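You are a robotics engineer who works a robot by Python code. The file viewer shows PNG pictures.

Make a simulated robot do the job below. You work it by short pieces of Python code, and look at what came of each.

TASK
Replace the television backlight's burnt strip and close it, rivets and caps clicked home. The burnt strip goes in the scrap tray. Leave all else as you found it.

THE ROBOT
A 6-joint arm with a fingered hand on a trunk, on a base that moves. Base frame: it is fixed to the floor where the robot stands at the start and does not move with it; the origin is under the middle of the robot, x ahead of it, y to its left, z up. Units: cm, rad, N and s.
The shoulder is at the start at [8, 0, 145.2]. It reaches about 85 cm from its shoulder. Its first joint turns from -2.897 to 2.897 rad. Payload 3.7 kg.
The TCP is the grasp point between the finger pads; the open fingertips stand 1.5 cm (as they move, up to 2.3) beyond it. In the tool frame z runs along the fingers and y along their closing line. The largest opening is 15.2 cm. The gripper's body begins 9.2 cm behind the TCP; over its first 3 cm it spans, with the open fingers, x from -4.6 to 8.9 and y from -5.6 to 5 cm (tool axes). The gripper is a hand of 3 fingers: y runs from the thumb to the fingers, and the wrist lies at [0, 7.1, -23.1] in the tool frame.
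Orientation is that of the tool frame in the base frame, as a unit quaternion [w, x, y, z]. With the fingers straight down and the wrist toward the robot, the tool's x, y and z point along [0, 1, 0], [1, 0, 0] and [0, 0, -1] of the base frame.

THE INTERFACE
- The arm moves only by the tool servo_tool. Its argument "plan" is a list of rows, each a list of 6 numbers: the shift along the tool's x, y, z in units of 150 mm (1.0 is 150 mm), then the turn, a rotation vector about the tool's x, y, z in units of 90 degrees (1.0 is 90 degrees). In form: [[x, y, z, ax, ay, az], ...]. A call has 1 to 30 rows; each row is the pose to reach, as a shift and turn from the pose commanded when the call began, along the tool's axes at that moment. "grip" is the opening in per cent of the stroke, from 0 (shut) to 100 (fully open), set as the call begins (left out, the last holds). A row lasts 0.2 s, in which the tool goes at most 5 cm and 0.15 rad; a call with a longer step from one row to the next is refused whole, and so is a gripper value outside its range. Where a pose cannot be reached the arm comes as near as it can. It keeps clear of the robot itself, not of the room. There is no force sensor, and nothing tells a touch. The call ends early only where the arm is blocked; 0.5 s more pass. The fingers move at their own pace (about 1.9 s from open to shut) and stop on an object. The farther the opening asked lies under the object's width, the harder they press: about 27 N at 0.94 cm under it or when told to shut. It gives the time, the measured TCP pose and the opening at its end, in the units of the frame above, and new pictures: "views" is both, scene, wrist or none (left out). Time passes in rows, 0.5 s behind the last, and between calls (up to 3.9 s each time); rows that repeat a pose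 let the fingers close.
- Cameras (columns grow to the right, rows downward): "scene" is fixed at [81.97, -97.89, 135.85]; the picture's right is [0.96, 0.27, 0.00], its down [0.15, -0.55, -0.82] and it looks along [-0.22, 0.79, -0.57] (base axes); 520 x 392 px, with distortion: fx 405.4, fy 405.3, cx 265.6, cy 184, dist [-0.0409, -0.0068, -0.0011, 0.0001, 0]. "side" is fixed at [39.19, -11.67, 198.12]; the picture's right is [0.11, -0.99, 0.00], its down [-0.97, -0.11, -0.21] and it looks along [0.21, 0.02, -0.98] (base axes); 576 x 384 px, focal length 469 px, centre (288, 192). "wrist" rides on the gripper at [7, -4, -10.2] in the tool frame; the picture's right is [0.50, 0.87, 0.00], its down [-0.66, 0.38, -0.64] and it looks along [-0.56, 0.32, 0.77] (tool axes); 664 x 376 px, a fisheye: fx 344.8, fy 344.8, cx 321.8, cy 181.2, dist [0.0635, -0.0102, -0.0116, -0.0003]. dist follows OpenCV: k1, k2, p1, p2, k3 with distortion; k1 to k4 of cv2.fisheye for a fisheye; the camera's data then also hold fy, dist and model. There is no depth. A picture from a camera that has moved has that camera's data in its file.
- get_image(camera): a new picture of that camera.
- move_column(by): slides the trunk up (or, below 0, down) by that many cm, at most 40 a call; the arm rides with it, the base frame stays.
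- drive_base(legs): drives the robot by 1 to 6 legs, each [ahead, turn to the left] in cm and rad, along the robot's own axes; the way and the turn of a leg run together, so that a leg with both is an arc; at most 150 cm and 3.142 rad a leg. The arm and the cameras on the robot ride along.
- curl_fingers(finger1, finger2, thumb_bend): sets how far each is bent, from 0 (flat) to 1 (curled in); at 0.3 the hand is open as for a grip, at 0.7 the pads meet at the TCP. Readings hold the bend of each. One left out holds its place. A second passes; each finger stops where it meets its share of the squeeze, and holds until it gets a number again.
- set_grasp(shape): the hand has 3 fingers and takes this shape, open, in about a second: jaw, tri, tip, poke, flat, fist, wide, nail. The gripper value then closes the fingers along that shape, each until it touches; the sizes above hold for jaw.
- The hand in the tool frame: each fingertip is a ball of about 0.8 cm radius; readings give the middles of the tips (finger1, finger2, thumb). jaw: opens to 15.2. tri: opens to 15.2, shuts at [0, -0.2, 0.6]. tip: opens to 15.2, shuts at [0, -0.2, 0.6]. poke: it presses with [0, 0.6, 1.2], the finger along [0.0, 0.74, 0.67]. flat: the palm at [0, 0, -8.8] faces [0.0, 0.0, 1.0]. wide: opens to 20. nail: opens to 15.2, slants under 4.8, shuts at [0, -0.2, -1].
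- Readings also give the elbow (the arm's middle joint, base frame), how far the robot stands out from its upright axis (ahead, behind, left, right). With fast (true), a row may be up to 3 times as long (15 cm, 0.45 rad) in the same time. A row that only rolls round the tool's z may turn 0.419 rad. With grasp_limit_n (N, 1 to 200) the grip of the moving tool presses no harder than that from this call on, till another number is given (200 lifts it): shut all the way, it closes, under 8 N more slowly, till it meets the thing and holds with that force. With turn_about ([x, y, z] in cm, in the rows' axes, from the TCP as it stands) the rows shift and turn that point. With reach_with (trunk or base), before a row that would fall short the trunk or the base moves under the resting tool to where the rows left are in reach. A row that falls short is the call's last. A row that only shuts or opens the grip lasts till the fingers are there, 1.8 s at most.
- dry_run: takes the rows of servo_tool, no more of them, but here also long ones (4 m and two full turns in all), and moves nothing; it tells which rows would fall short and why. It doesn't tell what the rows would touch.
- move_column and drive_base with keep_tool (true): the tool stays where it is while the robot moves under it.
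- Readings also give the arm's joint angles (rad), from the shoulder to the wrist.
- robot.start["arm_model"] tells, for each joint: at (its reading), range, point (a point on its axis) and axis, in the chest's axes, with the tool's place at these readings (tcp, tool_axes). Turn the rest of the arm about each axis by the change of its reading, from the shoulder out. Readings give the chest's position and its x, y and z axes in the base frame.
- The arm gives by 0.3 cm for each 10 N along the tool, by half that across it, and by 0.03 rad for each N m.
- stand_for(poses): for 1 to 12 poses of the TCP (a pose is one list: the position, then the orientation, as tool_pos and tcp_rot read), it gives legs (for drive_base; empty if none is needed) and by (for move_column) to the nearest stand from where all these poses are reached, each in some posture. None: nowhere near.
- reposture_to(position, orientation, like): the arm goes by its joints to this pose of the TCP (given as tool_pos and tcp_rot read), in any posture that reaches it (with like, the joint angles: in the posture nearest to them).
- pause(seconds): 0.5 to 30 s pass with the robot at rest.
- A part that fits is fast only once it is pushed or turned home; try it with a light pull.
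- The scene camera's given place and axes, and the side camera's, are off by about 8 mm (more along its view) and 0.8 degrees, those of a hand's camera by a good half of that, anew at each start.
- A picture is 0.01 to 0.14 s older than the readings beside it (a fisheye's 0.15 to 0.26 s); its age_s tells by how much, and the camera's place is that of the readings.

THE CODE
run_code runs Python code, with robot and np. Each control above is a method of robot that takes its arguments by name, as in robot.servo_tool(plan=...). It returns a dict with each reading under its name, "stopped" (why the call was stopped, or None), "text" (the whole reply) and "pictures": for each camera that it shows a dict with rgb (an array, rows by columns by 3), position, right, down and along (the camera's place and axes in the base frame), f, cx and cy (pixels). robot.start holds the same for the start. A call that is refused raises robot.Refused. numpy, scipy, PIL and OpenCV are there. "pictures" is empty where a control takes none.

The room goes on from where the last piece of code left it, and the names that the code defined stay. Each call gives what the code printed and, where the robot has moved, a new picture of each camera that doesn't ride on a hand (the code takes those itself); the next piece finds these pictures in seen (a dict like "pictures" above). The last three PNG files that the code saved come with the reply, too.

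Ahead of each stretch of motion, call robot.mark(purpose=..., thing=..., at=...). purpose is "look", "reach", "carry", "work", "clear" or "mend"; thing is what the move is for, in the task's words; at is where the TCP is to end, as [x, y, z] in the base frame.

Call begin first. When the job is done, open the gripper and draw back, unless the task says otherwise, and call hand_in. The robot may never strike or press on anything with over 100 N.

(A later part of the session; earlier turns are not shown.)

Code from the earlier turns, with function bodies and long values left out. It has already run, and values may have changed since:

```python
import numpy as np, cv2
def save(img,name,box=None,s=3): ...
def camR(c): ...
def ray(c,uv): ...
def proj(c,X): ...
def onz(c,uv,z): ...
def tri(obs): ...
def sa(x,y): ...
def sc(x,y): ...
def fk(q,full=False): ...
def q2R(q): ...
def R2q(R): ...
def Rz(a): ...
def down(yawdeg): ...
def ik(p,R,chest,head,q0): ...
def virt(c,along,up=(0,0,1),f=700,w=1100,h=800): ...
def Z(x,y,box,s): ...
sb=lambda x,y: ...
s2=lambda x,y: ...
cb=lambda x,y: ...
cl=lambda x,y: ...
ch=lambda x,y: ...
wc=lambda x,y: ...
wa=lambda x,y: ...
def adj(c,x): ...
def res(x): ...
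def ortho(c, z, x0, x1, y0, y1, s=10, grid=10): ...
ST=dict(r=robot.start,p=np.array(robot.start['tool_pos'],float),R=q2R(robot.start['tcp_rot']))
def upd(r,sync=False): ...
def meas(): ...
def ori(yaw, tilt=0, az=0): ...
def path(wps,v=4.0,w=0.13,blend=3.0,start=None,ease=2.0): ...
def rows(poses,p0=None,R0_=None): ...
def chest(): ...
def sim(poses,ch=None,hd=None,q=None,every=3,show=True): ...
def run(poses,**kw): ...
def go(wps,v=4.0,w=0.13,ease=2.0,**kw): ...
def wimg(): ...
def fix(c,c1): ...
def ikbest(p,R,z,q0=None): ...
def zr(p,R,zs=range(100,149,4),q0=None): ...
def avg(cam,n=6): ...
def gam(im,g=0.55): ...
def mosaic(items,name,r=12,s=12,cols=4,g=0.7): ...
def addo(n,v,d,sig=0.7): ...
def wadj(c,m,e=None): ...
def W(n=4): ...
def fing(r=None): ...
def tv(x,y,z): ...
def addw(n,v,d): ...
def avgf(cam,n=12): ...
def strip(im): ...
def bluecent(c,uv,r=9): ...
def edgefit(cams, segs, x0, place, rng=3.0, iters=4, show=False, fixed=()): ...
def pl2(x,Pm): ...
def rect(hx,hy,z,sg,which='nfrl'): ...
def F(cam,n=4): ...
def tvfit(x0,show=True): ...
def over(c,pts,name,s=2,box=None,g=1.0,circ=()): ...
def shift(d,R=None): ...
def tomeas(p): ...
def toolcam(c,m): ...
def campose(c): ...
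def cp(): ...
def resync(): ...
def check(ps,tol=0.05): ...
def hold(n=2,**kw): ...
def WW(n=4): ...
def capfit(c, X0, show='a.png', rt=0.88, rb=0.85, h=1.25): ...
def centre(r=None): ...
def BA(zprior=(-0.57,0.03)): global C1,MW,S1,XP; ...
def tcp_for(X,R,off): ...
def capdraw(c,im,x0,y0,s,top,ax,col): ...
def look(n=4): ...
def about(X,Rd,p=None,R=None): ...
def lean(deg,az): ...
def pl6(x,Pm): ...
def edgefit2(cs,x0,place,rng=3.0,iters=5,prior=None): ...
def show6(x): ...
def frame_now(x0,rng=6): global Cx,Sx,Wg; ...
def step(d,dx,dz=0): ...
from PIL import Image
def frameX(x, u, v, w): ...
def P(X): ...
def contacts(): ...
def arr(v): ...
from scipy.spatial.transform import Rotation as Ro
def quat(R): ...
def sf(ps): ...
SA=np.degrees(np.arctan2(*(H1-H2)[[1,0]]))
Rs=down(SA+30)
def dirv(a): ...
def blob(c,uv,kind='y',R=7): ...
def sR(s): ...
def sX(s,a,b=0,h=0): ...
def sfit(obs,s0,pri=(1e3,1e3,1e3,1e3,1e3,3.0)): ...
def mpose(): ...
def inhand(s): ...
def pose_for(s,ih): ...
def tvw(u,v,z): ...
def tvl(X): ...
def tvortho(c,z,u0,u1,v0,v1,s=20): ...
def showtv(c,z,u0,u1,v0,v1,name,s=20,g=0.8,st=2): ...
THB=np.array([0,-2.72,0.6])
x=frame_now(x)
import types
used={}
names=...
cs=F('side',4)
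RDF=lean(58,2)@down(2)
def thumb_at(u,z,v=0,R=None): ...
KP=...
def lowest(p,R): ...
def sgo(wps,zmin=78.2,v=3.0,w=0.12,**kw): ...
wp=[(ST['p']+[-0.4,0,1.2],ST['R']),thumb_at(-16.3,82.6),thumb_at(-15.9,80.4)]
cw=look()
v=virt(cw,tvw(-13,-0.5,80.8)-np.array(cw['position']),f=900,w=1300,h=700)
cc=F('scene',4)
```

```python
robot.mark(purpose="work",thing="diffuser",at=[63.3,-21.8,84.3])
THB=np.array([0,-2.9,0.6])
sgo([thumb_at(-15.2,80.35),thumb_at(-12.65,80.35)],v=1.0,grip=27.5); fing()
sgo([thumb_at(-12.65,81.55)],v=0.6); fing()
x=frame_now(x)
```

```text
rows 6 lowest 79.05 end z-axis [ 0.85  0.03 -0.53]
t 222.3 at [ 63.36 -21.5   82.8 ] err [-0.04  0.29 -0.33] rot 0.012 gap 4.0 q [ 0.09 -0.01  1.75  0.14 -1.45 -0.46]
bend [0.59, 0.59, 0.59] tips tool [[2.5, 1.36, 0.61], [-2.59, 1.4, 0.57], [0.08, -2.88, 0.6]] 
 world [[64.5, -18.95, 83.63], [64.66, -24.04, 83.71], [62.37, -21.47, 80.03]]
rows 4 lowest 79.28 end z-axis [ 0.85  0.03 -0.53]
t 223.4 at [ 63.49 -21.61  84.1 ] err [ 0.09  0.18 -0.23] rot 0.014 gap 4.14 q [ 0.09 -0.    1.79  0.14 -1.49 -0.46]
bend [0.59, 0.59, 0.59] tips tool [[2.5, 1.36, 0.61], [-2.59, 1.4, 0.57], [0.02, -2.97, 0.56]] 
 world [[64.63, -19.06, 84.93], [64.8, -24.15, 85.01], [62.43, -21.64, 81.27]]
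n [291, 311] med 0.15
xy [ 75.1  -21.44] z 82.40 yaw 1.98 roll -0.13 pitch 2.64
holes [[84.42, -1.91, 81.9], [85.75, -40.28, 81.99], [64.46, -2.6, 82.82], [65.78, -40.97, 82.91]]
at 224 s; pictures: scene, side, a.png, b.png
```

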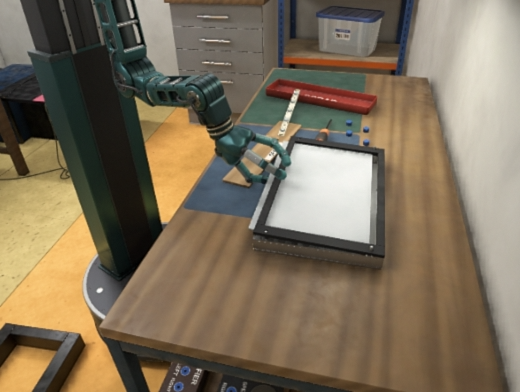

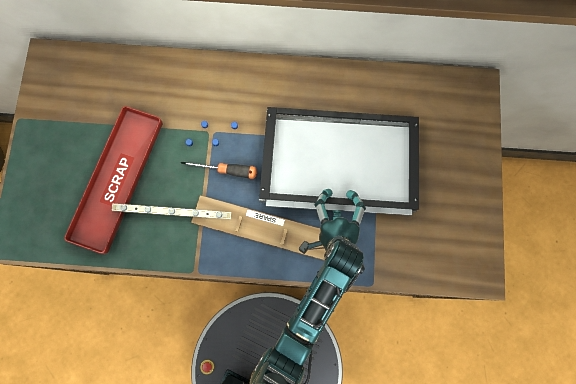

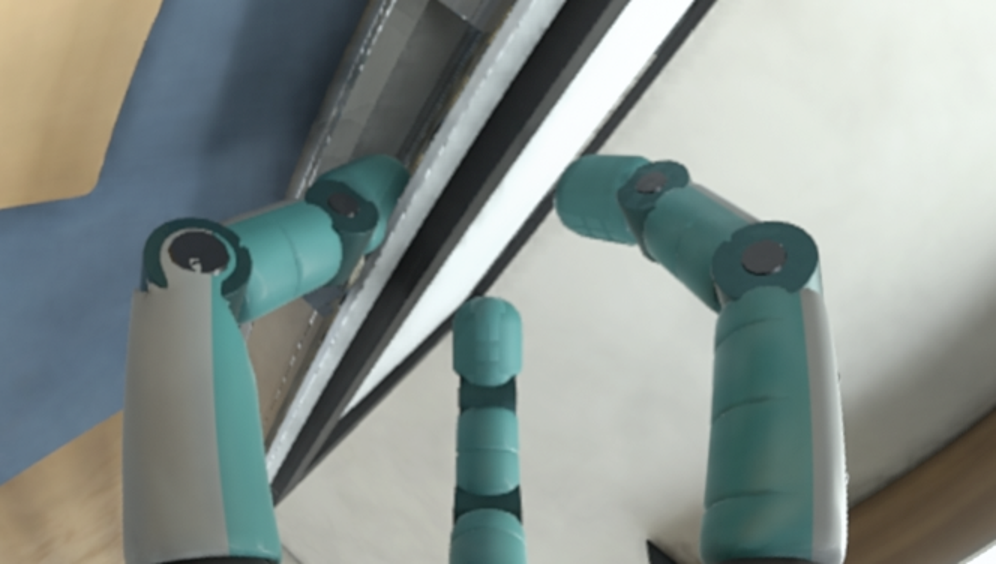

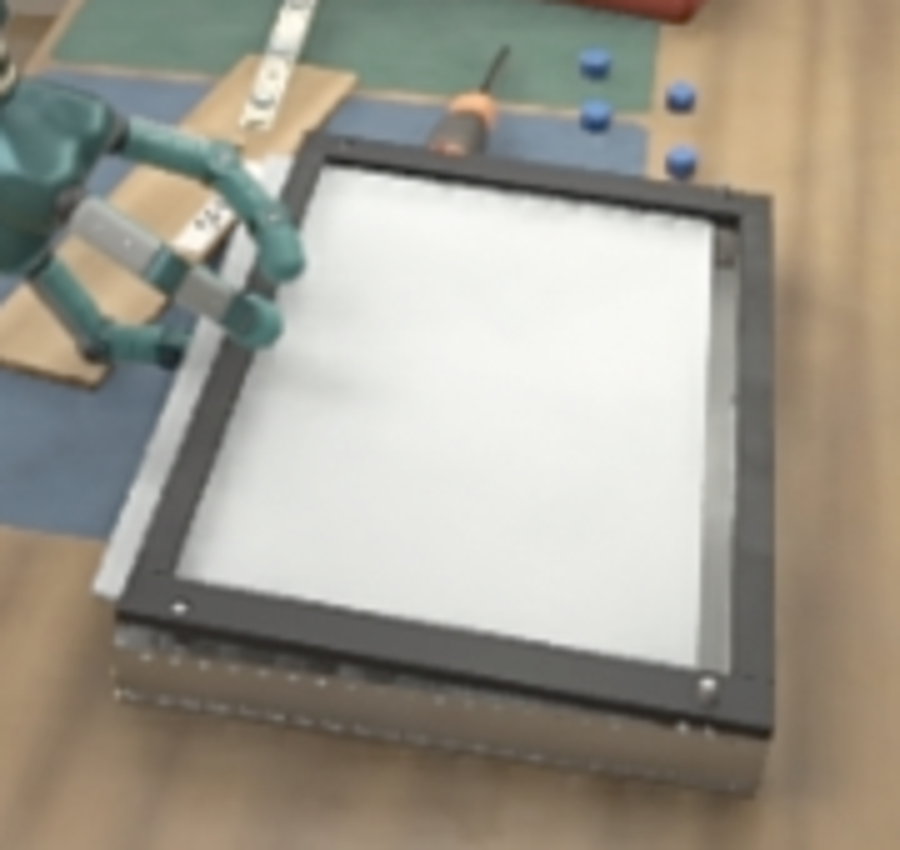

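```python
sgo([thumb_at(-13.2,81.2),thumb_at(-15.9,81.25)],v=0.6); fing()
x=frame_now(x)
cs=F('side',4); showtv(cs,81.7,-22,14,-22,22,'c.png',s=24)
```

```text
rows 8 lowest 79.99 end z-axis [ 0.85  0.03 -0.53]
t 226.0 at [ 60.19 -21.84  83.8 ] err [ 0.03  0.06 -0.23] rot 0.014 gap 4.03 q [ 0.15 -0.09  1.87  0.15 -1.5  -0.51]
bend [0.59, 0.59, 0.59] tips tool [[2.5, 1.36, 0.61], [-2.59, 1.4, 0.57], [-0.04, -2.87, 0.58]] 
 world [[61.33, -19.29, 84.63], [61.49, -24.38, 84.72], [59.2, -21.93, 81.05]]
n [295, 317] med 0.22
xy [ 75.   -21.42] z 82.20 yaw 1.80 roll -0.17 pitch 1.53
holes [[84.39, -1.92, 81.88], [85.6, -40.3, 81.99], [64.41, -2.55, 82.41], [65.62, -40.93, 82.53]]
at 227 s; pictures: scene, side, a.png, b.png, c.png
```

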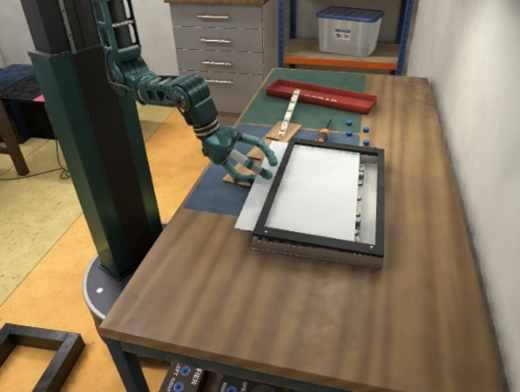

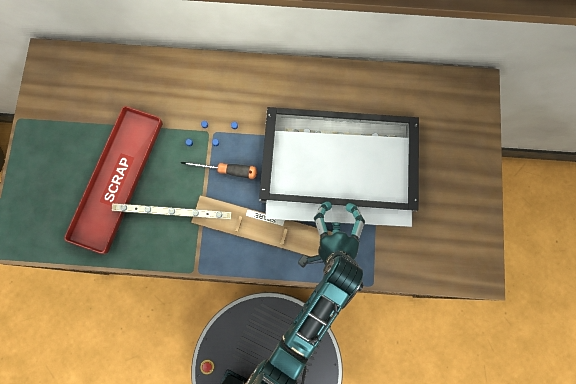

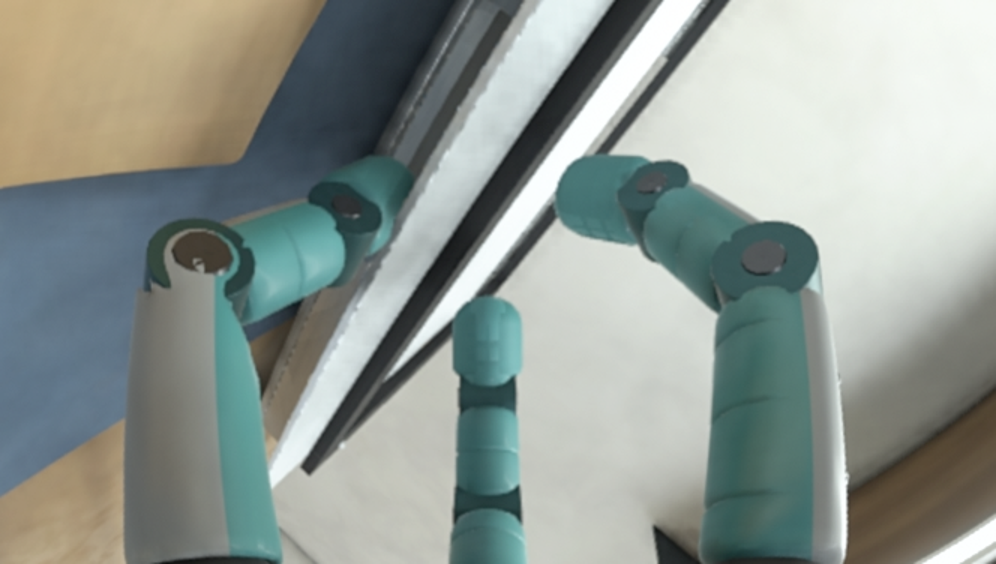

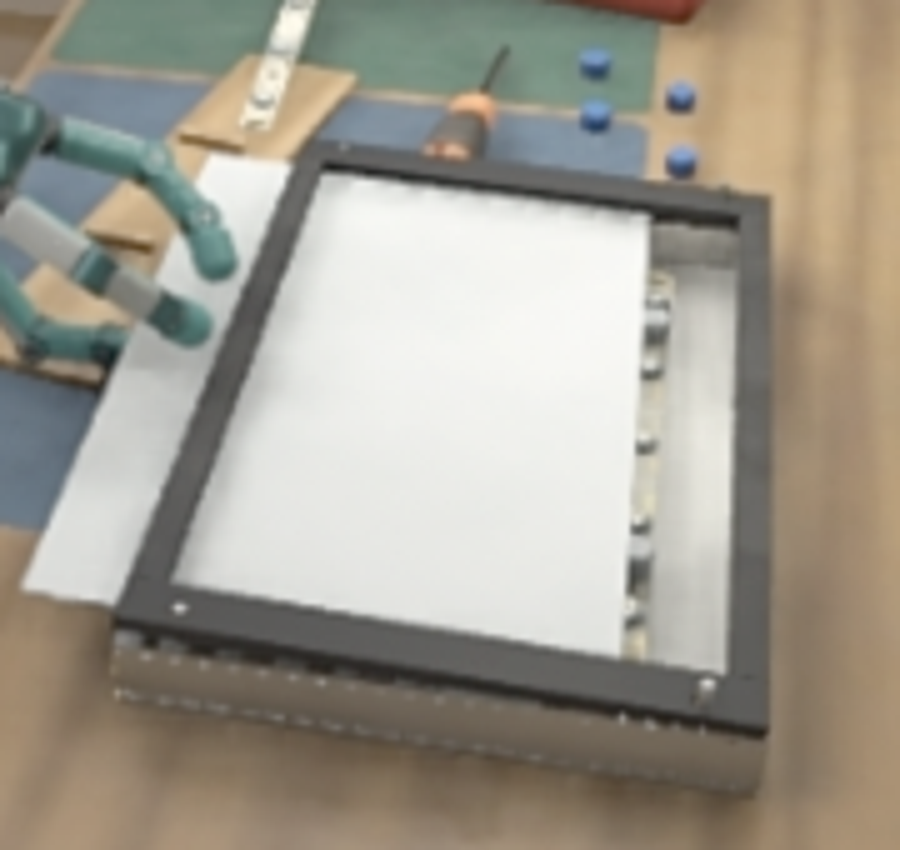

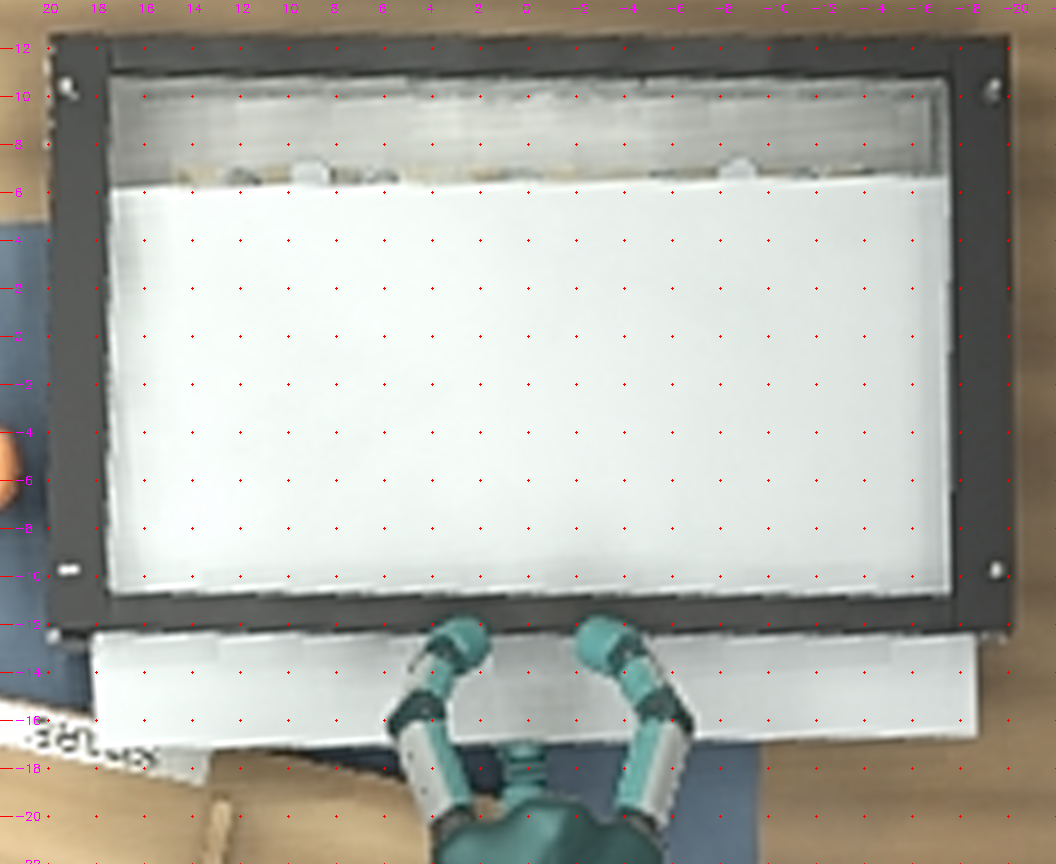

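```python
sgo([thumb_at(-15.9,80.6)],v=0.6)
THB=np.array([0,-1.53,0.6])
sgo([thumb_at(-15.9,81.0)],v=0.6,grip=7)
r=robot.pause(seconds=0.5); upd(r); fing(); print(r['finger_gap'],r['chest axes'][2])
x=frame_now(x)
cs=F('side',4); showtv(cs,81.7,-22,14,-22,22,'c.png',s=24)
```

```text
rows 3 lowest 79.38 end z-axis [ 0.85  0.03 -0.53]
t 227.5 at [ 60.07 -21.84  83.13] err [-0.09  0.06 -0.25] rot 0.014 gap 4.1 q [ 0.15 -0.09  1.84  0.15 -1.47 -0.52]
rows 4 lowest 78.62 end z-axis [ 0.85  0.03 -0.53]
t 228.8 at [ 59.46 -21.87  82.33] err [ 0.03  0.06 -0.29] rot 0.010 gap 1.8 q [ 0.16 -0.11  1.83  0.16 -1.45 -0.53]
bend [0.72, 0.72, 0.64] tips tool [[0.7, 0.37, 0.29], [-0.52, 0.29, 0.24], [-0.06, -1.62, 0.31]] 
 world [[59.88, -21.04, 82.59], [59.84, -22.27, 82.56], [58.9, -21.85, 80.88]]
1.64 [0.0, 0.0, 1.0]
n [295, 329] med 0.14
xy [ 75.04 -21.44] z 82.01 yaw 1.92 roll -0.14 pitch 0.58
holes [[84.39, -1.92, 81.86], [85.68, -40.3, 81.95], [64.4, -2.59, 82.06], [65.69, -40.97, 82.15]]
at 230 s; pictures: scene, side, a.png, b.png, c.png
```

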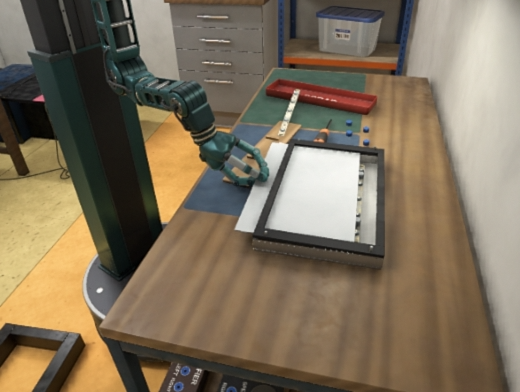

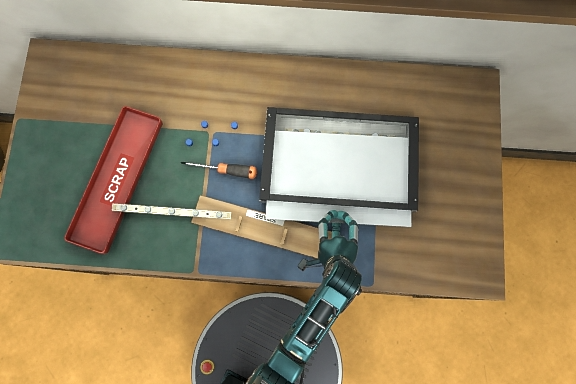

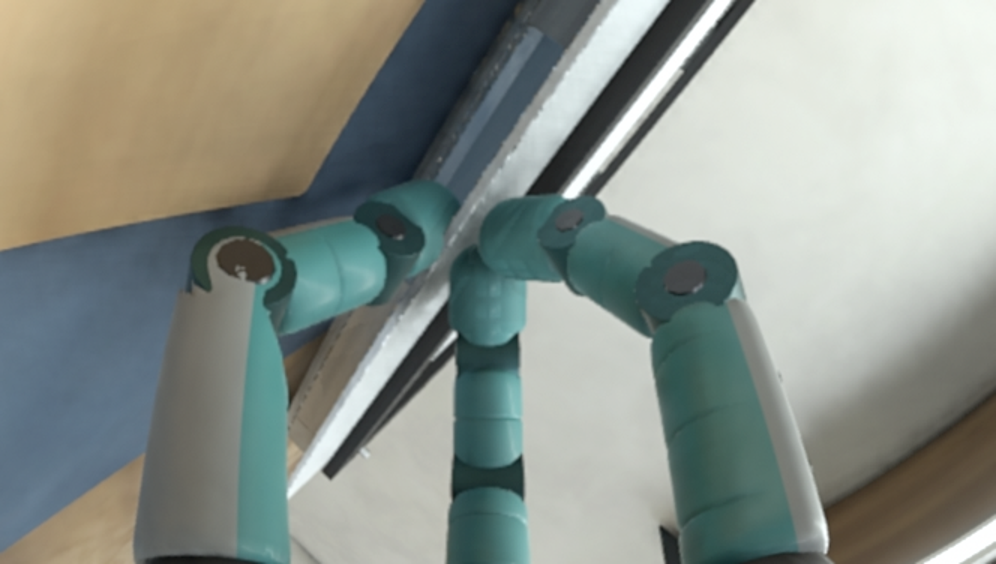

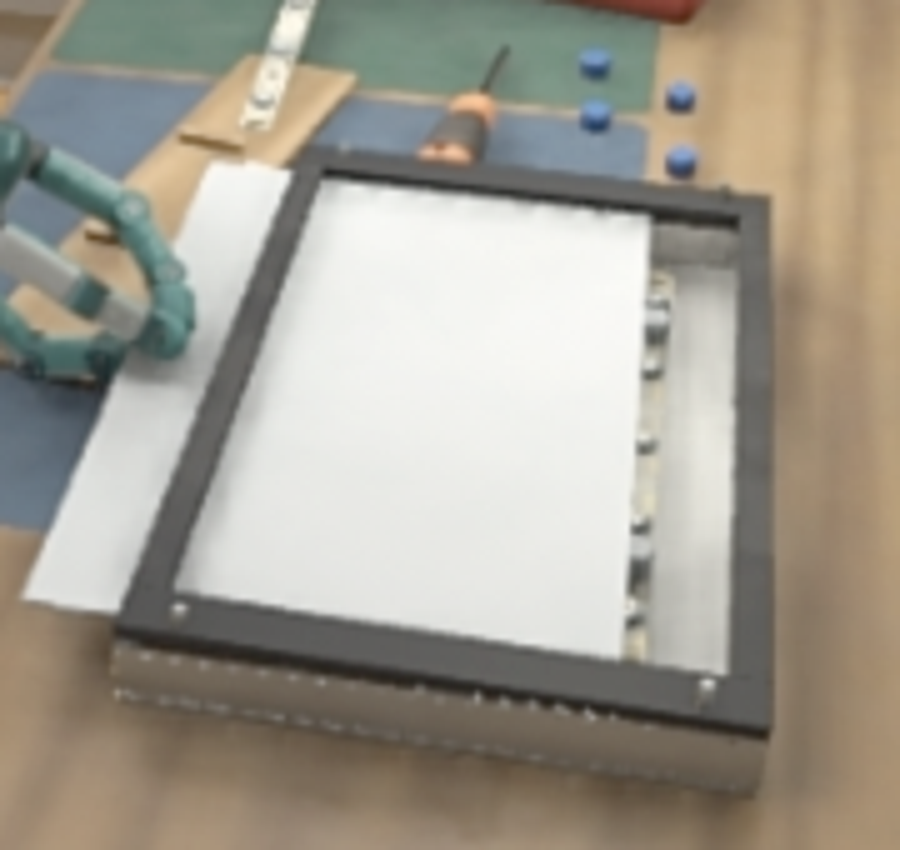

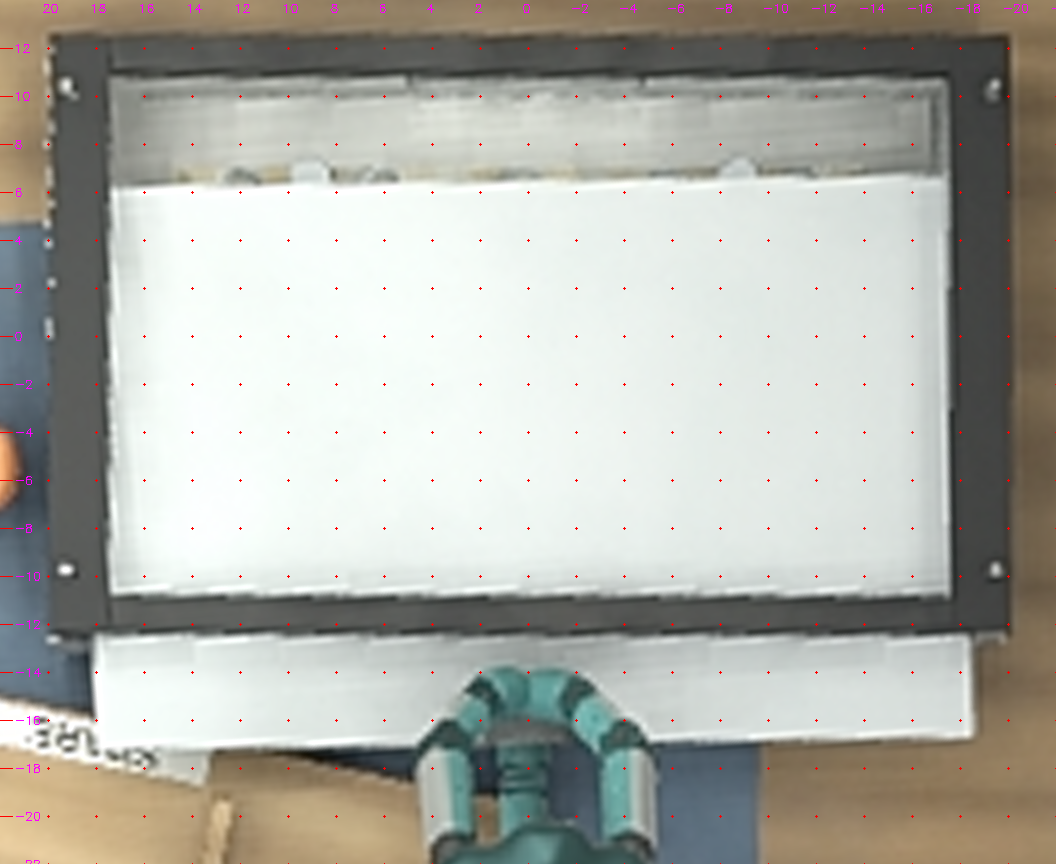

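```python
robot.mark(purpose="work",thing="diffuser",at=[49.4,-22.3,83.1])
sgo([thumb_at(-17.5,81.3),thumb_at(-25.9,81.45,v=0.1)],v=1.3); fing(); print(ST['r']['chest axes'][2])
x=frame_now(x)
cs=F('side',6); showtv(cs,80.0,-28,14,-22,22,'c.png',s=24)
```

```text
rows 10 lowest 78.67 end z-axis [ 0.85  0.03 -0.53]
t 232.3 at [ 49.48 -21.91  82.57] err [ 0.05  0.26 -0.5 ] rot 0.012 gap 1.11 q [ 0.43 -0.34  2.05  0.23 -1.47 -0.81]
bend [0.71, 0.71, 0.65] tips tool [[0.67, 0.42, 0.53], [-0.56, 0.25, 0.48], [0.02, -1.68, 0.66]] 
 world [[50.13, -21.22, 82.65], [50.04, -22.45, 82.54], [49.17, -21.91, 80.79]]
[0.0001, 0.0, 1.0]
n [295, 328] med 0.16
xy [ 74.98 -21.44] z 81.97 yaw 1.83 roll -0.14 pitch 0.37
holes [[84.36, -1.93, 81.87], [85.58, -40.31, 81.96], [64.37, -2.57, 81.99], [65.59, -40.95, 82.08]]
at 233 s; pictures: scene, side, a.png, b.png, c.png
```

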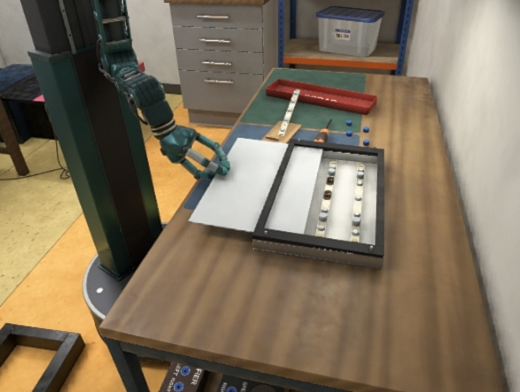

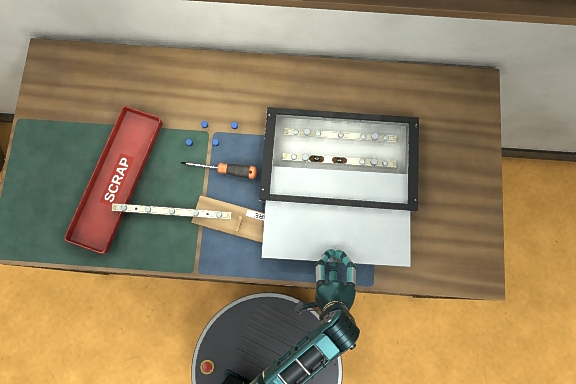

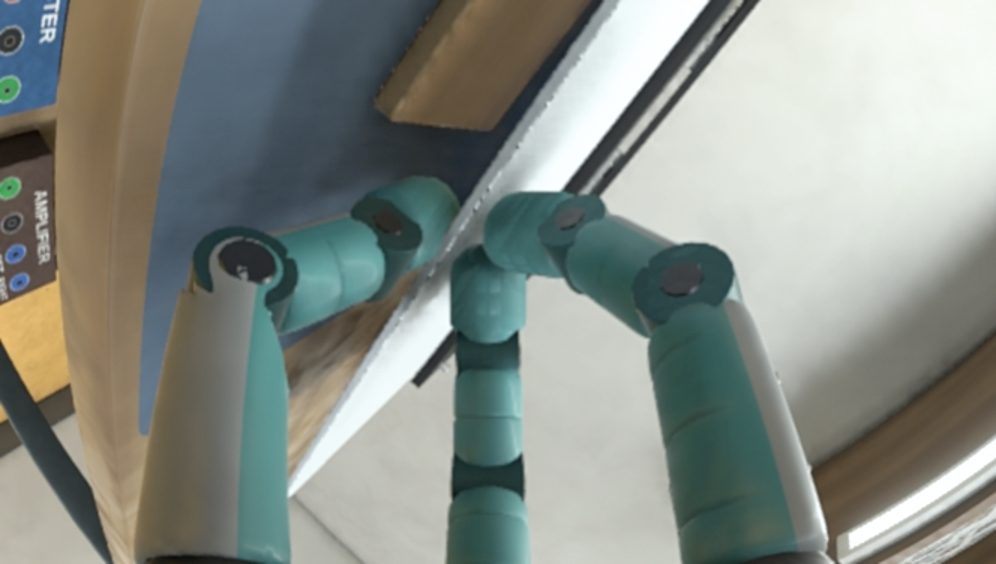

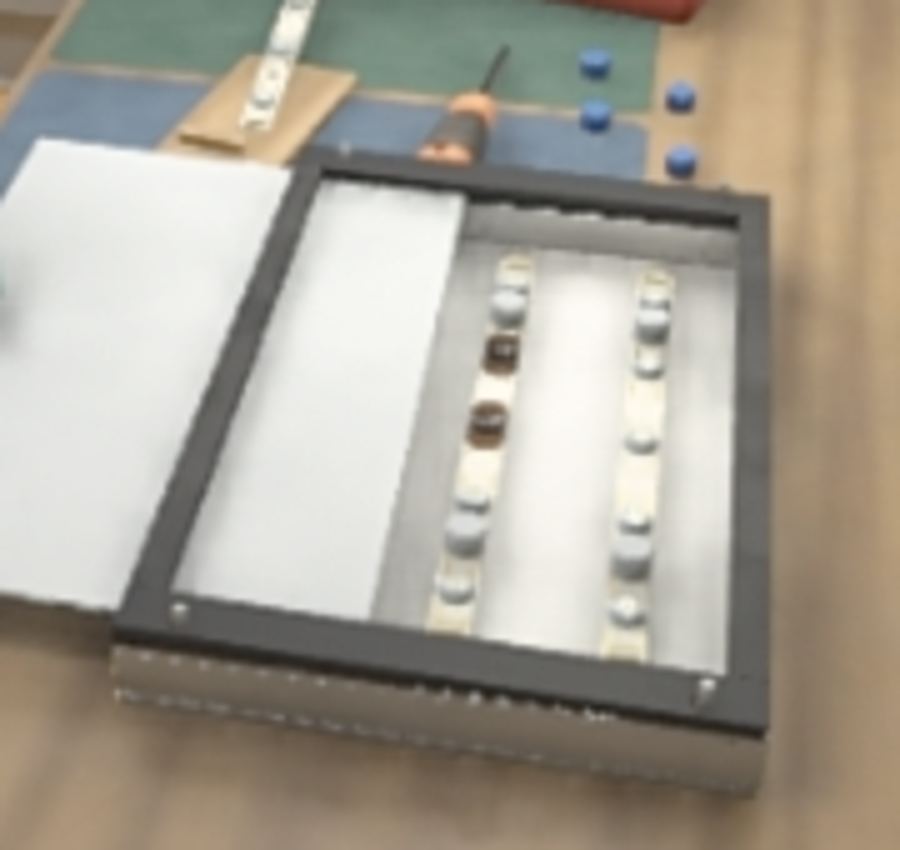

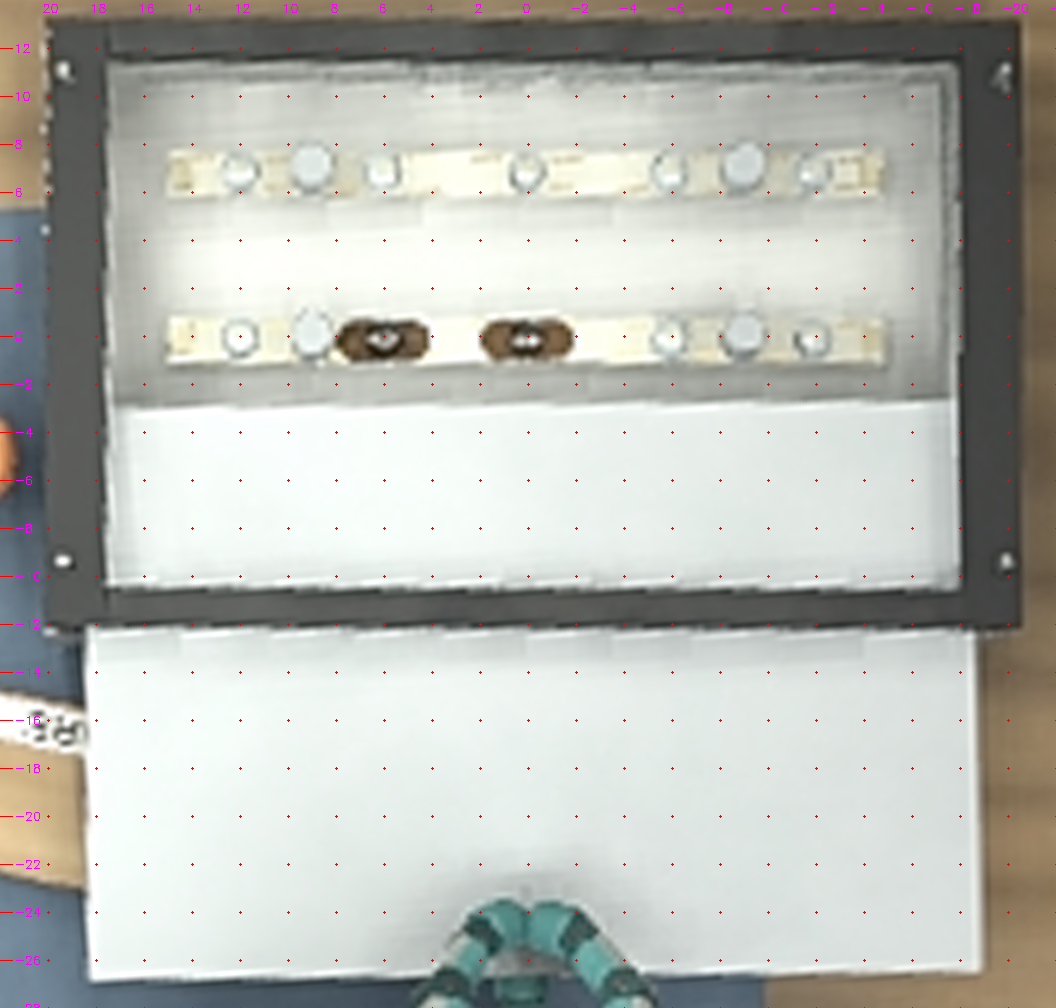

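```python
for yw in (62,80,100,122,140,160):
    print('yaw',yw)
    for X_ in (tvw(0,9,81.2),tvw(0,0,80.2),tvw(0,-9,81.2),tvw(0,0,85)):
        print('   ',end=''); zr(X_,down(yw),zs=range(100,149,2))
print('bridge')
for yw in (62,122,182):
    zr(np.array([56.7,19.4,80.7]),Ro.from_rotvec(dirv(2)*np.radians(4.7)).as_matrix()@down(yw),zs=range(100,149,2))
print('tray')
for yw in (137,197):
    for z in (80,84): zr(np.array([64.3,36.5,z]),down(yw),zs=range(100,149,2))
```

```text
yaw 62
   [ 74.71 -12.4   81.2 ] z 120 122 q [-0.4   1.06  0.57 -0.63 -1.96 -1.17] [-0.4   1.09  0.43 -0.61 -1.87 -1.1 ] elbow [ 52.  -8. 106.]
   [ 75.02 -21.39  80.2 ] z 114 120 q [-0.24  1.09  0.68 -0.7  -1.98 -1.4 ] [-0.24  1.14  0.36 -0.65 -1.76 -1.21] elbow [ 52. -13. 101.]
   [ 75.33 -30.38  81.2 ] z 100 112 q [-0.09  1.43  0.49 -0.75 -1.99 -1.62] [-0.09  1.28  0.37 -0.69 -1.79 -1.44] elbow [ 54. -18.  99.]
   [ 75.02 -21.39  85.  ] z 118 124 q [-0.24  1.1   0.7  -0.71 -2.   -1.42] [-0.24  1.11  0.44 -0.66 -1.81 -1.25] elbow [ 52. -13. 106.]
yaw 80
   [ 74.71 -12.4   81.2 ] z 116 128 q [-0.41  0.95  0.95 -0.75 -1.98 -1.6 ] [-0.41  1.01  0.36 -0.67 -1.58 -1.25] elbow [50. -7. 99.]
   [ 75.02 -21.39  80.2 ] z 108 126 q [-0.25  1.05  1.01 -0.78 -1.99 -1.84] [-0.25  1.02  0.39 -0.7  -1.5  -1.4 ] elbow [ 52. -12.  94.]
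   [ 75.33 -30.38  81.2 ] z 100 122 q [-0.1   1.28  0.84 -0.76 -1.94 -1.99] [-0.1   1.1   0.39 -0.7  -1.47 -1.57] elbow [ 53. -18.  94.]
   [ 75.02 -21.39  85.  ] z 112 130 q [-0.25  1.06  1.02 -0.78 -2.01 -1.85] [-0.25  0.99  0.49 -0.69 -1.55 -1.44] elbow [ 52. -12.  98.]
yaw 100
   [ 74.71 -12.4   81.2 ] z 108 132 q [-0.42  0.97  1.24 -0.77 -1.99 -2.07] [-0.42  0.86  0.53 -0.71 -1.37 -1.53] elbow [50. -7. 92.]
   [ 75.02 -21.39  80.2 ] z 100 130 q [-0.25  1.11  1.21 -0.74 -1.98 -2.26] [-0.25  0.87  0.56 -0.7  -1.29 -1.68] elbow [ 52. -13.  88.]
   [ 75.33 -30.38  81.2 ] z 100 128 q [-0.09  1.19  1.07 -0.66 -1.85 -2.31] [-0.09  0.97  0.46 -0.68 -1.19 -1.81] elbow [ 52. -18.  90.]
   [ 75.02 -21.39  85.  ] z 104 136 q [-0.25  1.13  1.21 -0.75 -1.99 -2.27] [-0.25  0.91  0.41 -0.72 -1.21 -1.61] elbow [ 53. -13.  92.]
yaw 122
   [ 74.71 -12.4   81.2 ] z 100 136 q [-0.4   1.06  1.4  -0.67 -1.98 -2.49] [-0.4   0.76  0.58 -0.7  -1.08 -1.81] elbow [52. -8. 86.]
   [ 75.02 -21.39  80.2 ] z 100 134 q [-0.23  1.05  1.37 -0.56 -1.89 -2.57] [-0.23  0.77  0.59 -0.64 -0.99 -1.98] elbow [ 51. -13.  86.]
   [ 75.33 -30.38  81.2 ] z 100 132 q [-0.06  1.12  1.23 -0.45 -1.77 -2.64] [-0.06  0.86  0.52 -0.57 -0.91 -2.16] elbow [ 51. -19.  88.]
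   [ 75.02 -21.39  85.  ] z 100 140 q [-0.23  1.15  1.34 -0.57 -1.95 -2.61] [-0.23  0.82  0.45 -0.69 -0.91 -1.91] elbow [ 53. -13.  89.]
yaw 140
   [ 74.71 -12.4   81.2 ] z 100 140 q [-0.38  1.02  1.5  -0.48 -1.92 -2.71] [-0.38  0.79  0.34 -0.72 -0.71 -1.95] elbow [51. -9. 85.]
   [ 75.02 -21.39  80.2 ] z 100 138 q [-0.19  1.01  1.46 -0.36 -1.84 -2.8 ] [-0.19  0.84  0.28 -0.64 -0.6  -2.15] elbow [ 51. -14.  85.]
   [ 75.33 -30.38  81.2 ] z 100 134 q [-0.02  1.09  1.31 -0.25 -1.73 -2.88] [-0.02  0.82  0.54 -0.37 -0.73 -2.56] elbow [ 51. -20.  87.]
   [ 75.02 -21.39  85.  ] z 100 142 q [-0.19  1.12  1.43 -0.37 -1.91 -2.83] [-0.19  0.76  0.49 -0.55 -0.7  -2.26] elbow [ 52. -14.  88.]
yaw 160
   [ 74.71 -12.4   81.2 ] z 100 140 q [-0.33  0.99  1.57 -0.23 -1.89 -2.95] [-0.33  0.66  0.62 -0.37 -0.64 -2.58] elbow [ 51. -10.  84.]
   [ 75.02 -21.39  80.2 ] z 118 138 q [-0.15  0.68  1.39 -0.1  -1.38 -3.  ] [-0.15  0.72  0.55 -0.19 -0.58 -2.87] elbow [ 44. -14.  94.]
   [ 75.33 -30.38  81.2 ] none
   [ 75.02 -21.39  85.  ] z 122 144 q [-0.15  0.69  1.4  -0.1  -1.4  -3.  ] [-0.15  0.82  0.27 -0.25 -0.41 -2.79] elbow [ 44. -14.  98.]
bridge
[56.7 19.4 80.7] z 134 134 q [-1.04  0.8   0.58 -0.21 -1.97 -0.42] [-1.04  0.8   0.58 -0.21 -1.97 -0.42] elbow [ 41.   8. 113.]
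[56.7 19.4 80.7] z 124 142 q [-1.13  0.56  1.42 -0.69 -2.   -1.61] [-1.13  0.65  0.55 -0.63 -1.38 -1.14] elbow [35.  5. 97.]
[56.7 19.4 80.7] z 108 148 q [-1.08  0.65  1.96 -0.41 -1.97 -2.69] [-1.08  0.46  0.63 -0.71 -0.6  -1.91] elbow [38.  6. 83.]
tray
[64.3 36.5 80. ] none
[64.3 36.5 84. ] none
[64.3 36.5 80. ] z 100 122 q [-1.21  1.25  0.87 -0.36 -1.51 -2.66] [-1.21  1.13  0.29 -0.48 -0.86 -2.36] elbow [42. 16. 92.]
[64.3 36.5 84. ] z 100 126 q [-1.21  1.33  0.83 -0.36 -1.55 -2.67] [-1.21  1.13  0.29 -0.48 -0.86 -2.36] elbow [42. 16. 95.]
at 233 s; pictures: none, as the robot has not moved
```

```python
sgo([thumb_at(-27.7,81.6,v=0.1)],v=0.8); fing()
robot.mark(purpose="clear",thing="diffuser",at=[45.5,-22.3,83.3])
hold(3,grip=24); 
cw=look(); fing()
x=frame_now(x)
cs=F('side',6); showtv(cs,81.4,-31,14,-22,22,'c.png',s=24)
```

```text
rows 5 lowest 79.08 end z-axis [ 0.85  0.03 -0.53]
t 234.3 at [ 47.71 -21.98  82.88] err [ 0.08  0.25 -0.34] rot 0.014 gap 0.89 q [ 0.51 -0.37  2.07  0.25 -1.49 -0.87]
bend [0.67, 0.67, 0.68] tips tool [[1.21, 0.71, 0.56], [-1.13, 0.7, 0.68], [-0.02, -1.37, 0.64]] 
 world [[48.51, -20.74, 83.19], [48.69, -23.07, 83.13], [47.55, -22.01, 81.38]]
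t 235.7 at [ 47.72 -21.96  82.92] err [ 0.09  0.27 -0.3 ] rot 0.011 gap 3.53 q [ 0.51 -0.37  2.08  0.24 -1.49 -0.87]
bend [0.61, 0.61, 0.61] tips tool [[2.36, 1.3, 0.61], [-2.35, 1.29, 0.66], [-0.03, -2.7, 0.71]] 
 world [[48.84, -19.56, 83.7], [49.03, -24.26, 83.69], [46.92, -22.03, 80.25]]
n [295, 303] med 0.14
xy [ 75.07 -21.44] z 82.15 yaw 1.91 roll -0.16 pitch 1.22
holes [[84.42, -1.92, 81.88], [85.7, -40.3, 81.99], [64.44, -2.59, 82.31], [65.72, -40.97, 82.42]]
at 237 s; pictures: scene, side, a.png, b.png, c.png
```

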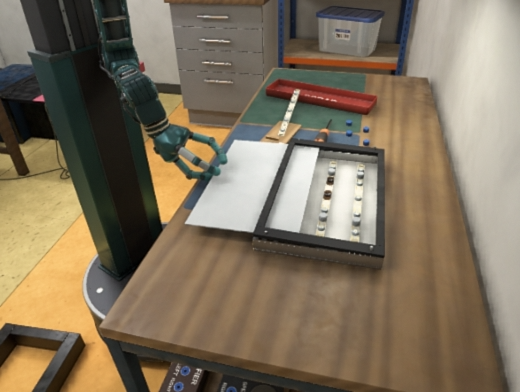

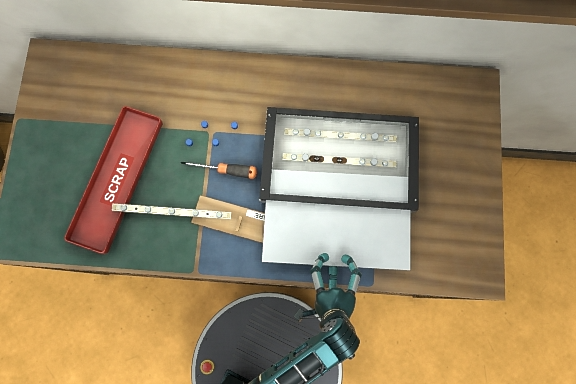

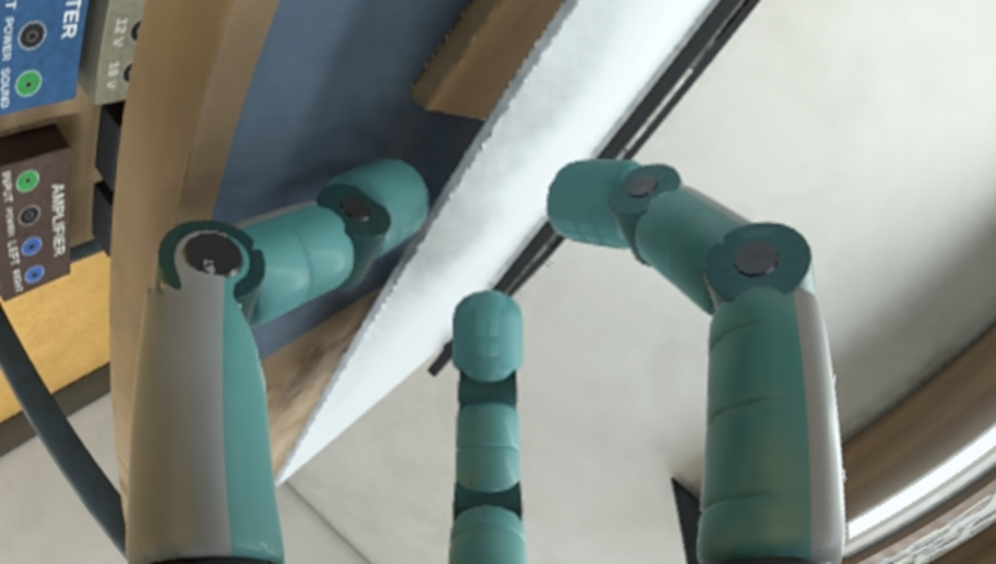

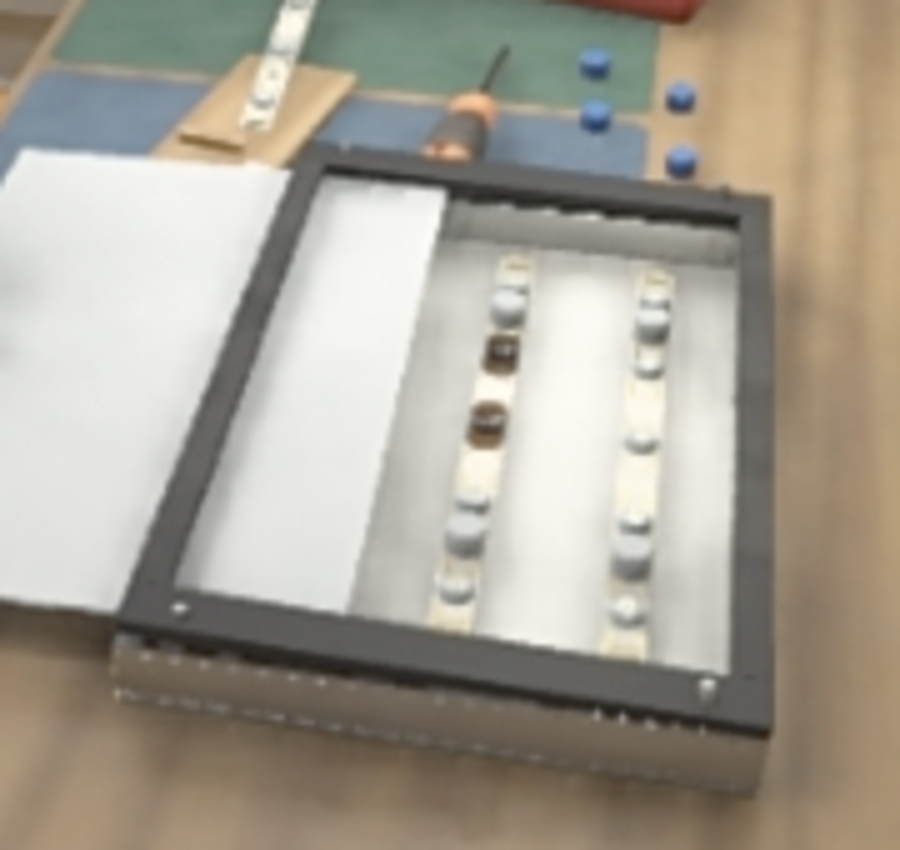

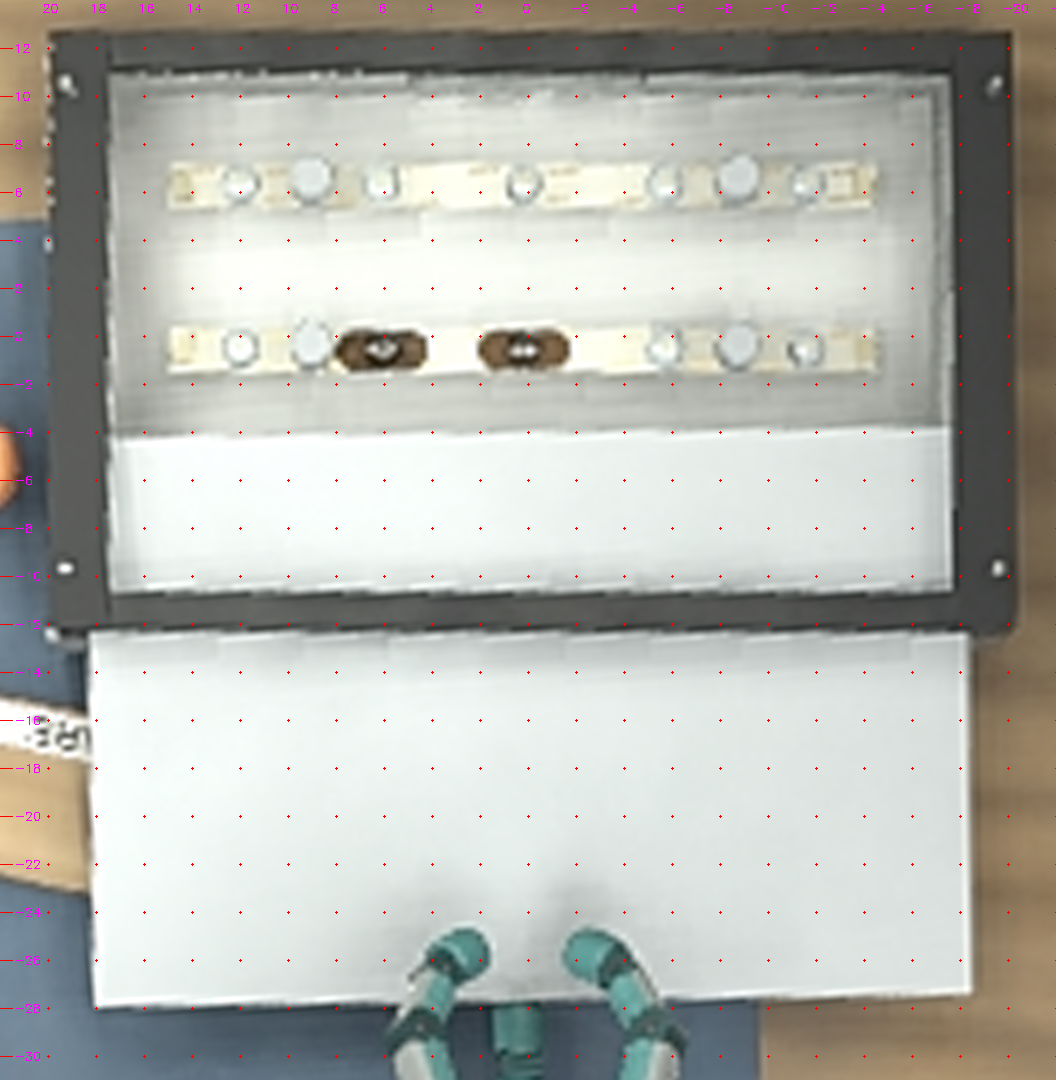

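```python
def rows_of(ps):
    p0,R0_=ST['p'],ST['R']
    return [[*(R0_.T@(p-p0)/15),*(Ro.from_matrix(R0_.T@R).as_rotvec()/(np.pi/2))] for p,R in ps]
def dry(ps):
    t=robot.dry_run(plan=[[float(a) for a in r_] for r_ in rows_of(ps)])['text']; return t[:500]
THB=np.array([0,-2.65,0.62])
for ln in (58,54,50,46):
    R_=lean(ln,2)@down(2)
    THB=np.array([0,-1.7,0.6]); a_=[thumb_at(-28,81.2,0.1,R_),thumb_at(-32.8,81.2,0.1,R_)]
    THB=np.array([0,-2.65,0.62]); a_+=[thumb_at(-32.8,79.2,0.1,R_),thumb_at(-34,79.0,0.1,R_),thumb_at(-34,76.7,0.1,R_),thumb_at(-35.3,76.7,0.1,R_),thumb_at(-35.3,83,0.1,R_)]
    print(ln,dry(a_))
```

```text
58 would fall short: row 1, 2, 3, 4, 5, 6, 7 (row 1: the arm would meet the robot's body; short by 0.3 cm and 0.0 rad; another posture of the arm reaches the last pose; with reach_with the robot looks for a place from which the rows are in reach)
fingertips at the last pose, as now bent (base frame): [[41.8, -20.0, 85.9], [42.0, -24.6, 85.9], [39.9, -22.4, 82.5]]
54 would fall short: row 2, 3, 4, 5, 6, 7 (row 2: the arm would meet the robot's body; short by 3.6 cm and 0.0 rad; the last pose is in reach with the trunk moved by -5.0 cm; with reach_with the robot looks for a place from which the rows are in reach)
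fingertips at the last pose, as now bent (base frame): [[42.0, -20.0, 85.8], [42.2, -24.6, 85.8], [39.9, -22.4, 82.5]]
50 would fall short: row 2, 3, 4, 5, 6, 7 (row 2: the arm would meet the robot's body; short by 2.1 cm and 0.0 rad; the last pose is in reach with the trunk moved by -5.0 cm; with reach_with the robot looks for a place from which the rows are in reach)
fingertips at the last pose, as now bent (base frame): [[42.3, -20.0, 85.6], [42.4, -24.6, 85.6], [39.9, -22.4, 82.5]]
46 would fall short: row 2, 4, 5, 6, 7 (row 2: the arm would meet the robot's body; short by 0.8 cm and 0.0 rad; the last pose is in reach with the trunk moved by -5.0 cm; with reach_with the robot looks for a place from which the rows are in reach)
fingertips at the last pose, as now bent (base frame): [[42.5, -20.0, 85.4], [42.6, -24.5, 85.4], [39.9, -22.4, 82.5]]
at 237 s; pictures: scene, side
```

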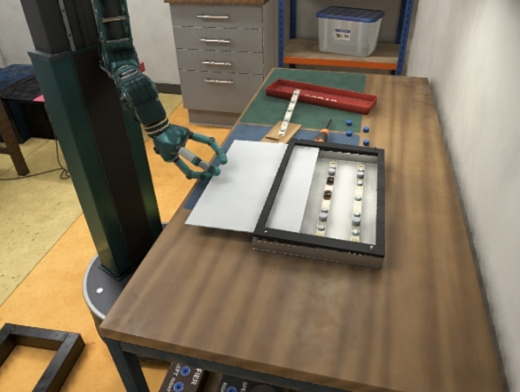

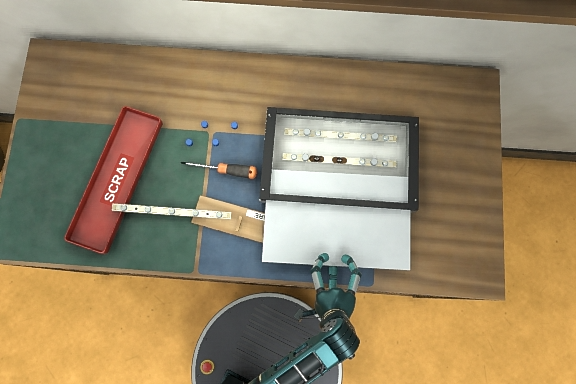

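```python
def endposes(R_):
    global THB
    THB=np.array([0,-1.7,0.6]); a_=[thumb_at(-27,81.2,0.1,R_),thumb_at(-32.8,81.2,0.1,R_)]
    THB=np.array([0,-2.65,0.62]); a_+=[thumb_at(-32.8,79.2,0.1,R_),thumb_at(-34,79.0,0.1,R_),thumb_at(-34,76.7,0.1,R_),thumb_at(-35.3,76.7,0.1,R_),thumb_at(-35.3,83,0.1,R_)]
    return a_
for ln in (56,50):
  for az in (-10,12,22,32):
    R_=lean(ln,az)@down(az)
    print(ln,az,dry(endposes(R_)).split('\n')[0][:150])
for ln in (56,50):
    R_=lean(ln,2)@down(2); print(ln,sf(endposes(R_)))
    for p,R in endposes(R_)[1::3]: zr(p,R,zs=range(100,149,2))
```

```text
56 -10 would fall short: row 1, 2, 3, 4, 5, 6, 7 (row 1: the arm would meet the robot's body; short by 0.9 cm and 0.209 rad; no clear posture reaches the las
56 12 every row is in reach
56 22 every row is in reach
56 32 every row is in reach
50 -10 would fall short: row 1, 2, 3, 4, 5, 6, 7 (row 1: the arm would meet the robot's body; short by 1.1 cm and 0.244 rad; no clear posture reaches the las
50 12 every row is in reach
50 22 every row is in reach
50 32 every row is in reach
56 legs: [] | by: 10.0
[ 42.69 -22.4   82.94] z 124 148 q [ 0.74 -0.37  2.49  0.27 -1.99 -0.98] [ 0.74 -0.33  1.53  0.28 -1.08 -1.23] elbow [16. -2. 91.]
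[ 42.   -22.43  79.24] z 120 148 q [ 0.78 -0.37  2.51  0.28 -2.   -1.02] [ 0.78 -0.28  1.32  0.31 -0.95 -1.32] elbow [16. -1. 87.]
50 legs: [] | by: 10.0
[ 42.87 -22.4   82.89] z 126 148 q [ 0.61 -0.34  2.45  0.16 -2.01 -0.91] [ 0.61 -0.32  1.58  0.16 -1.16 -1.04] elbow [16. -3. 93.]
[ 42.26 -22.42  79.13] z 124 148 q [ 0.64 -0.37  2.4   0.16 -1.93 -0.95] [ 0.64 -0.28  1.38  0.17 -1.02 -1.1 ] elbow [15. -2. 91.]
at 237 s; pictures: scene, side
```

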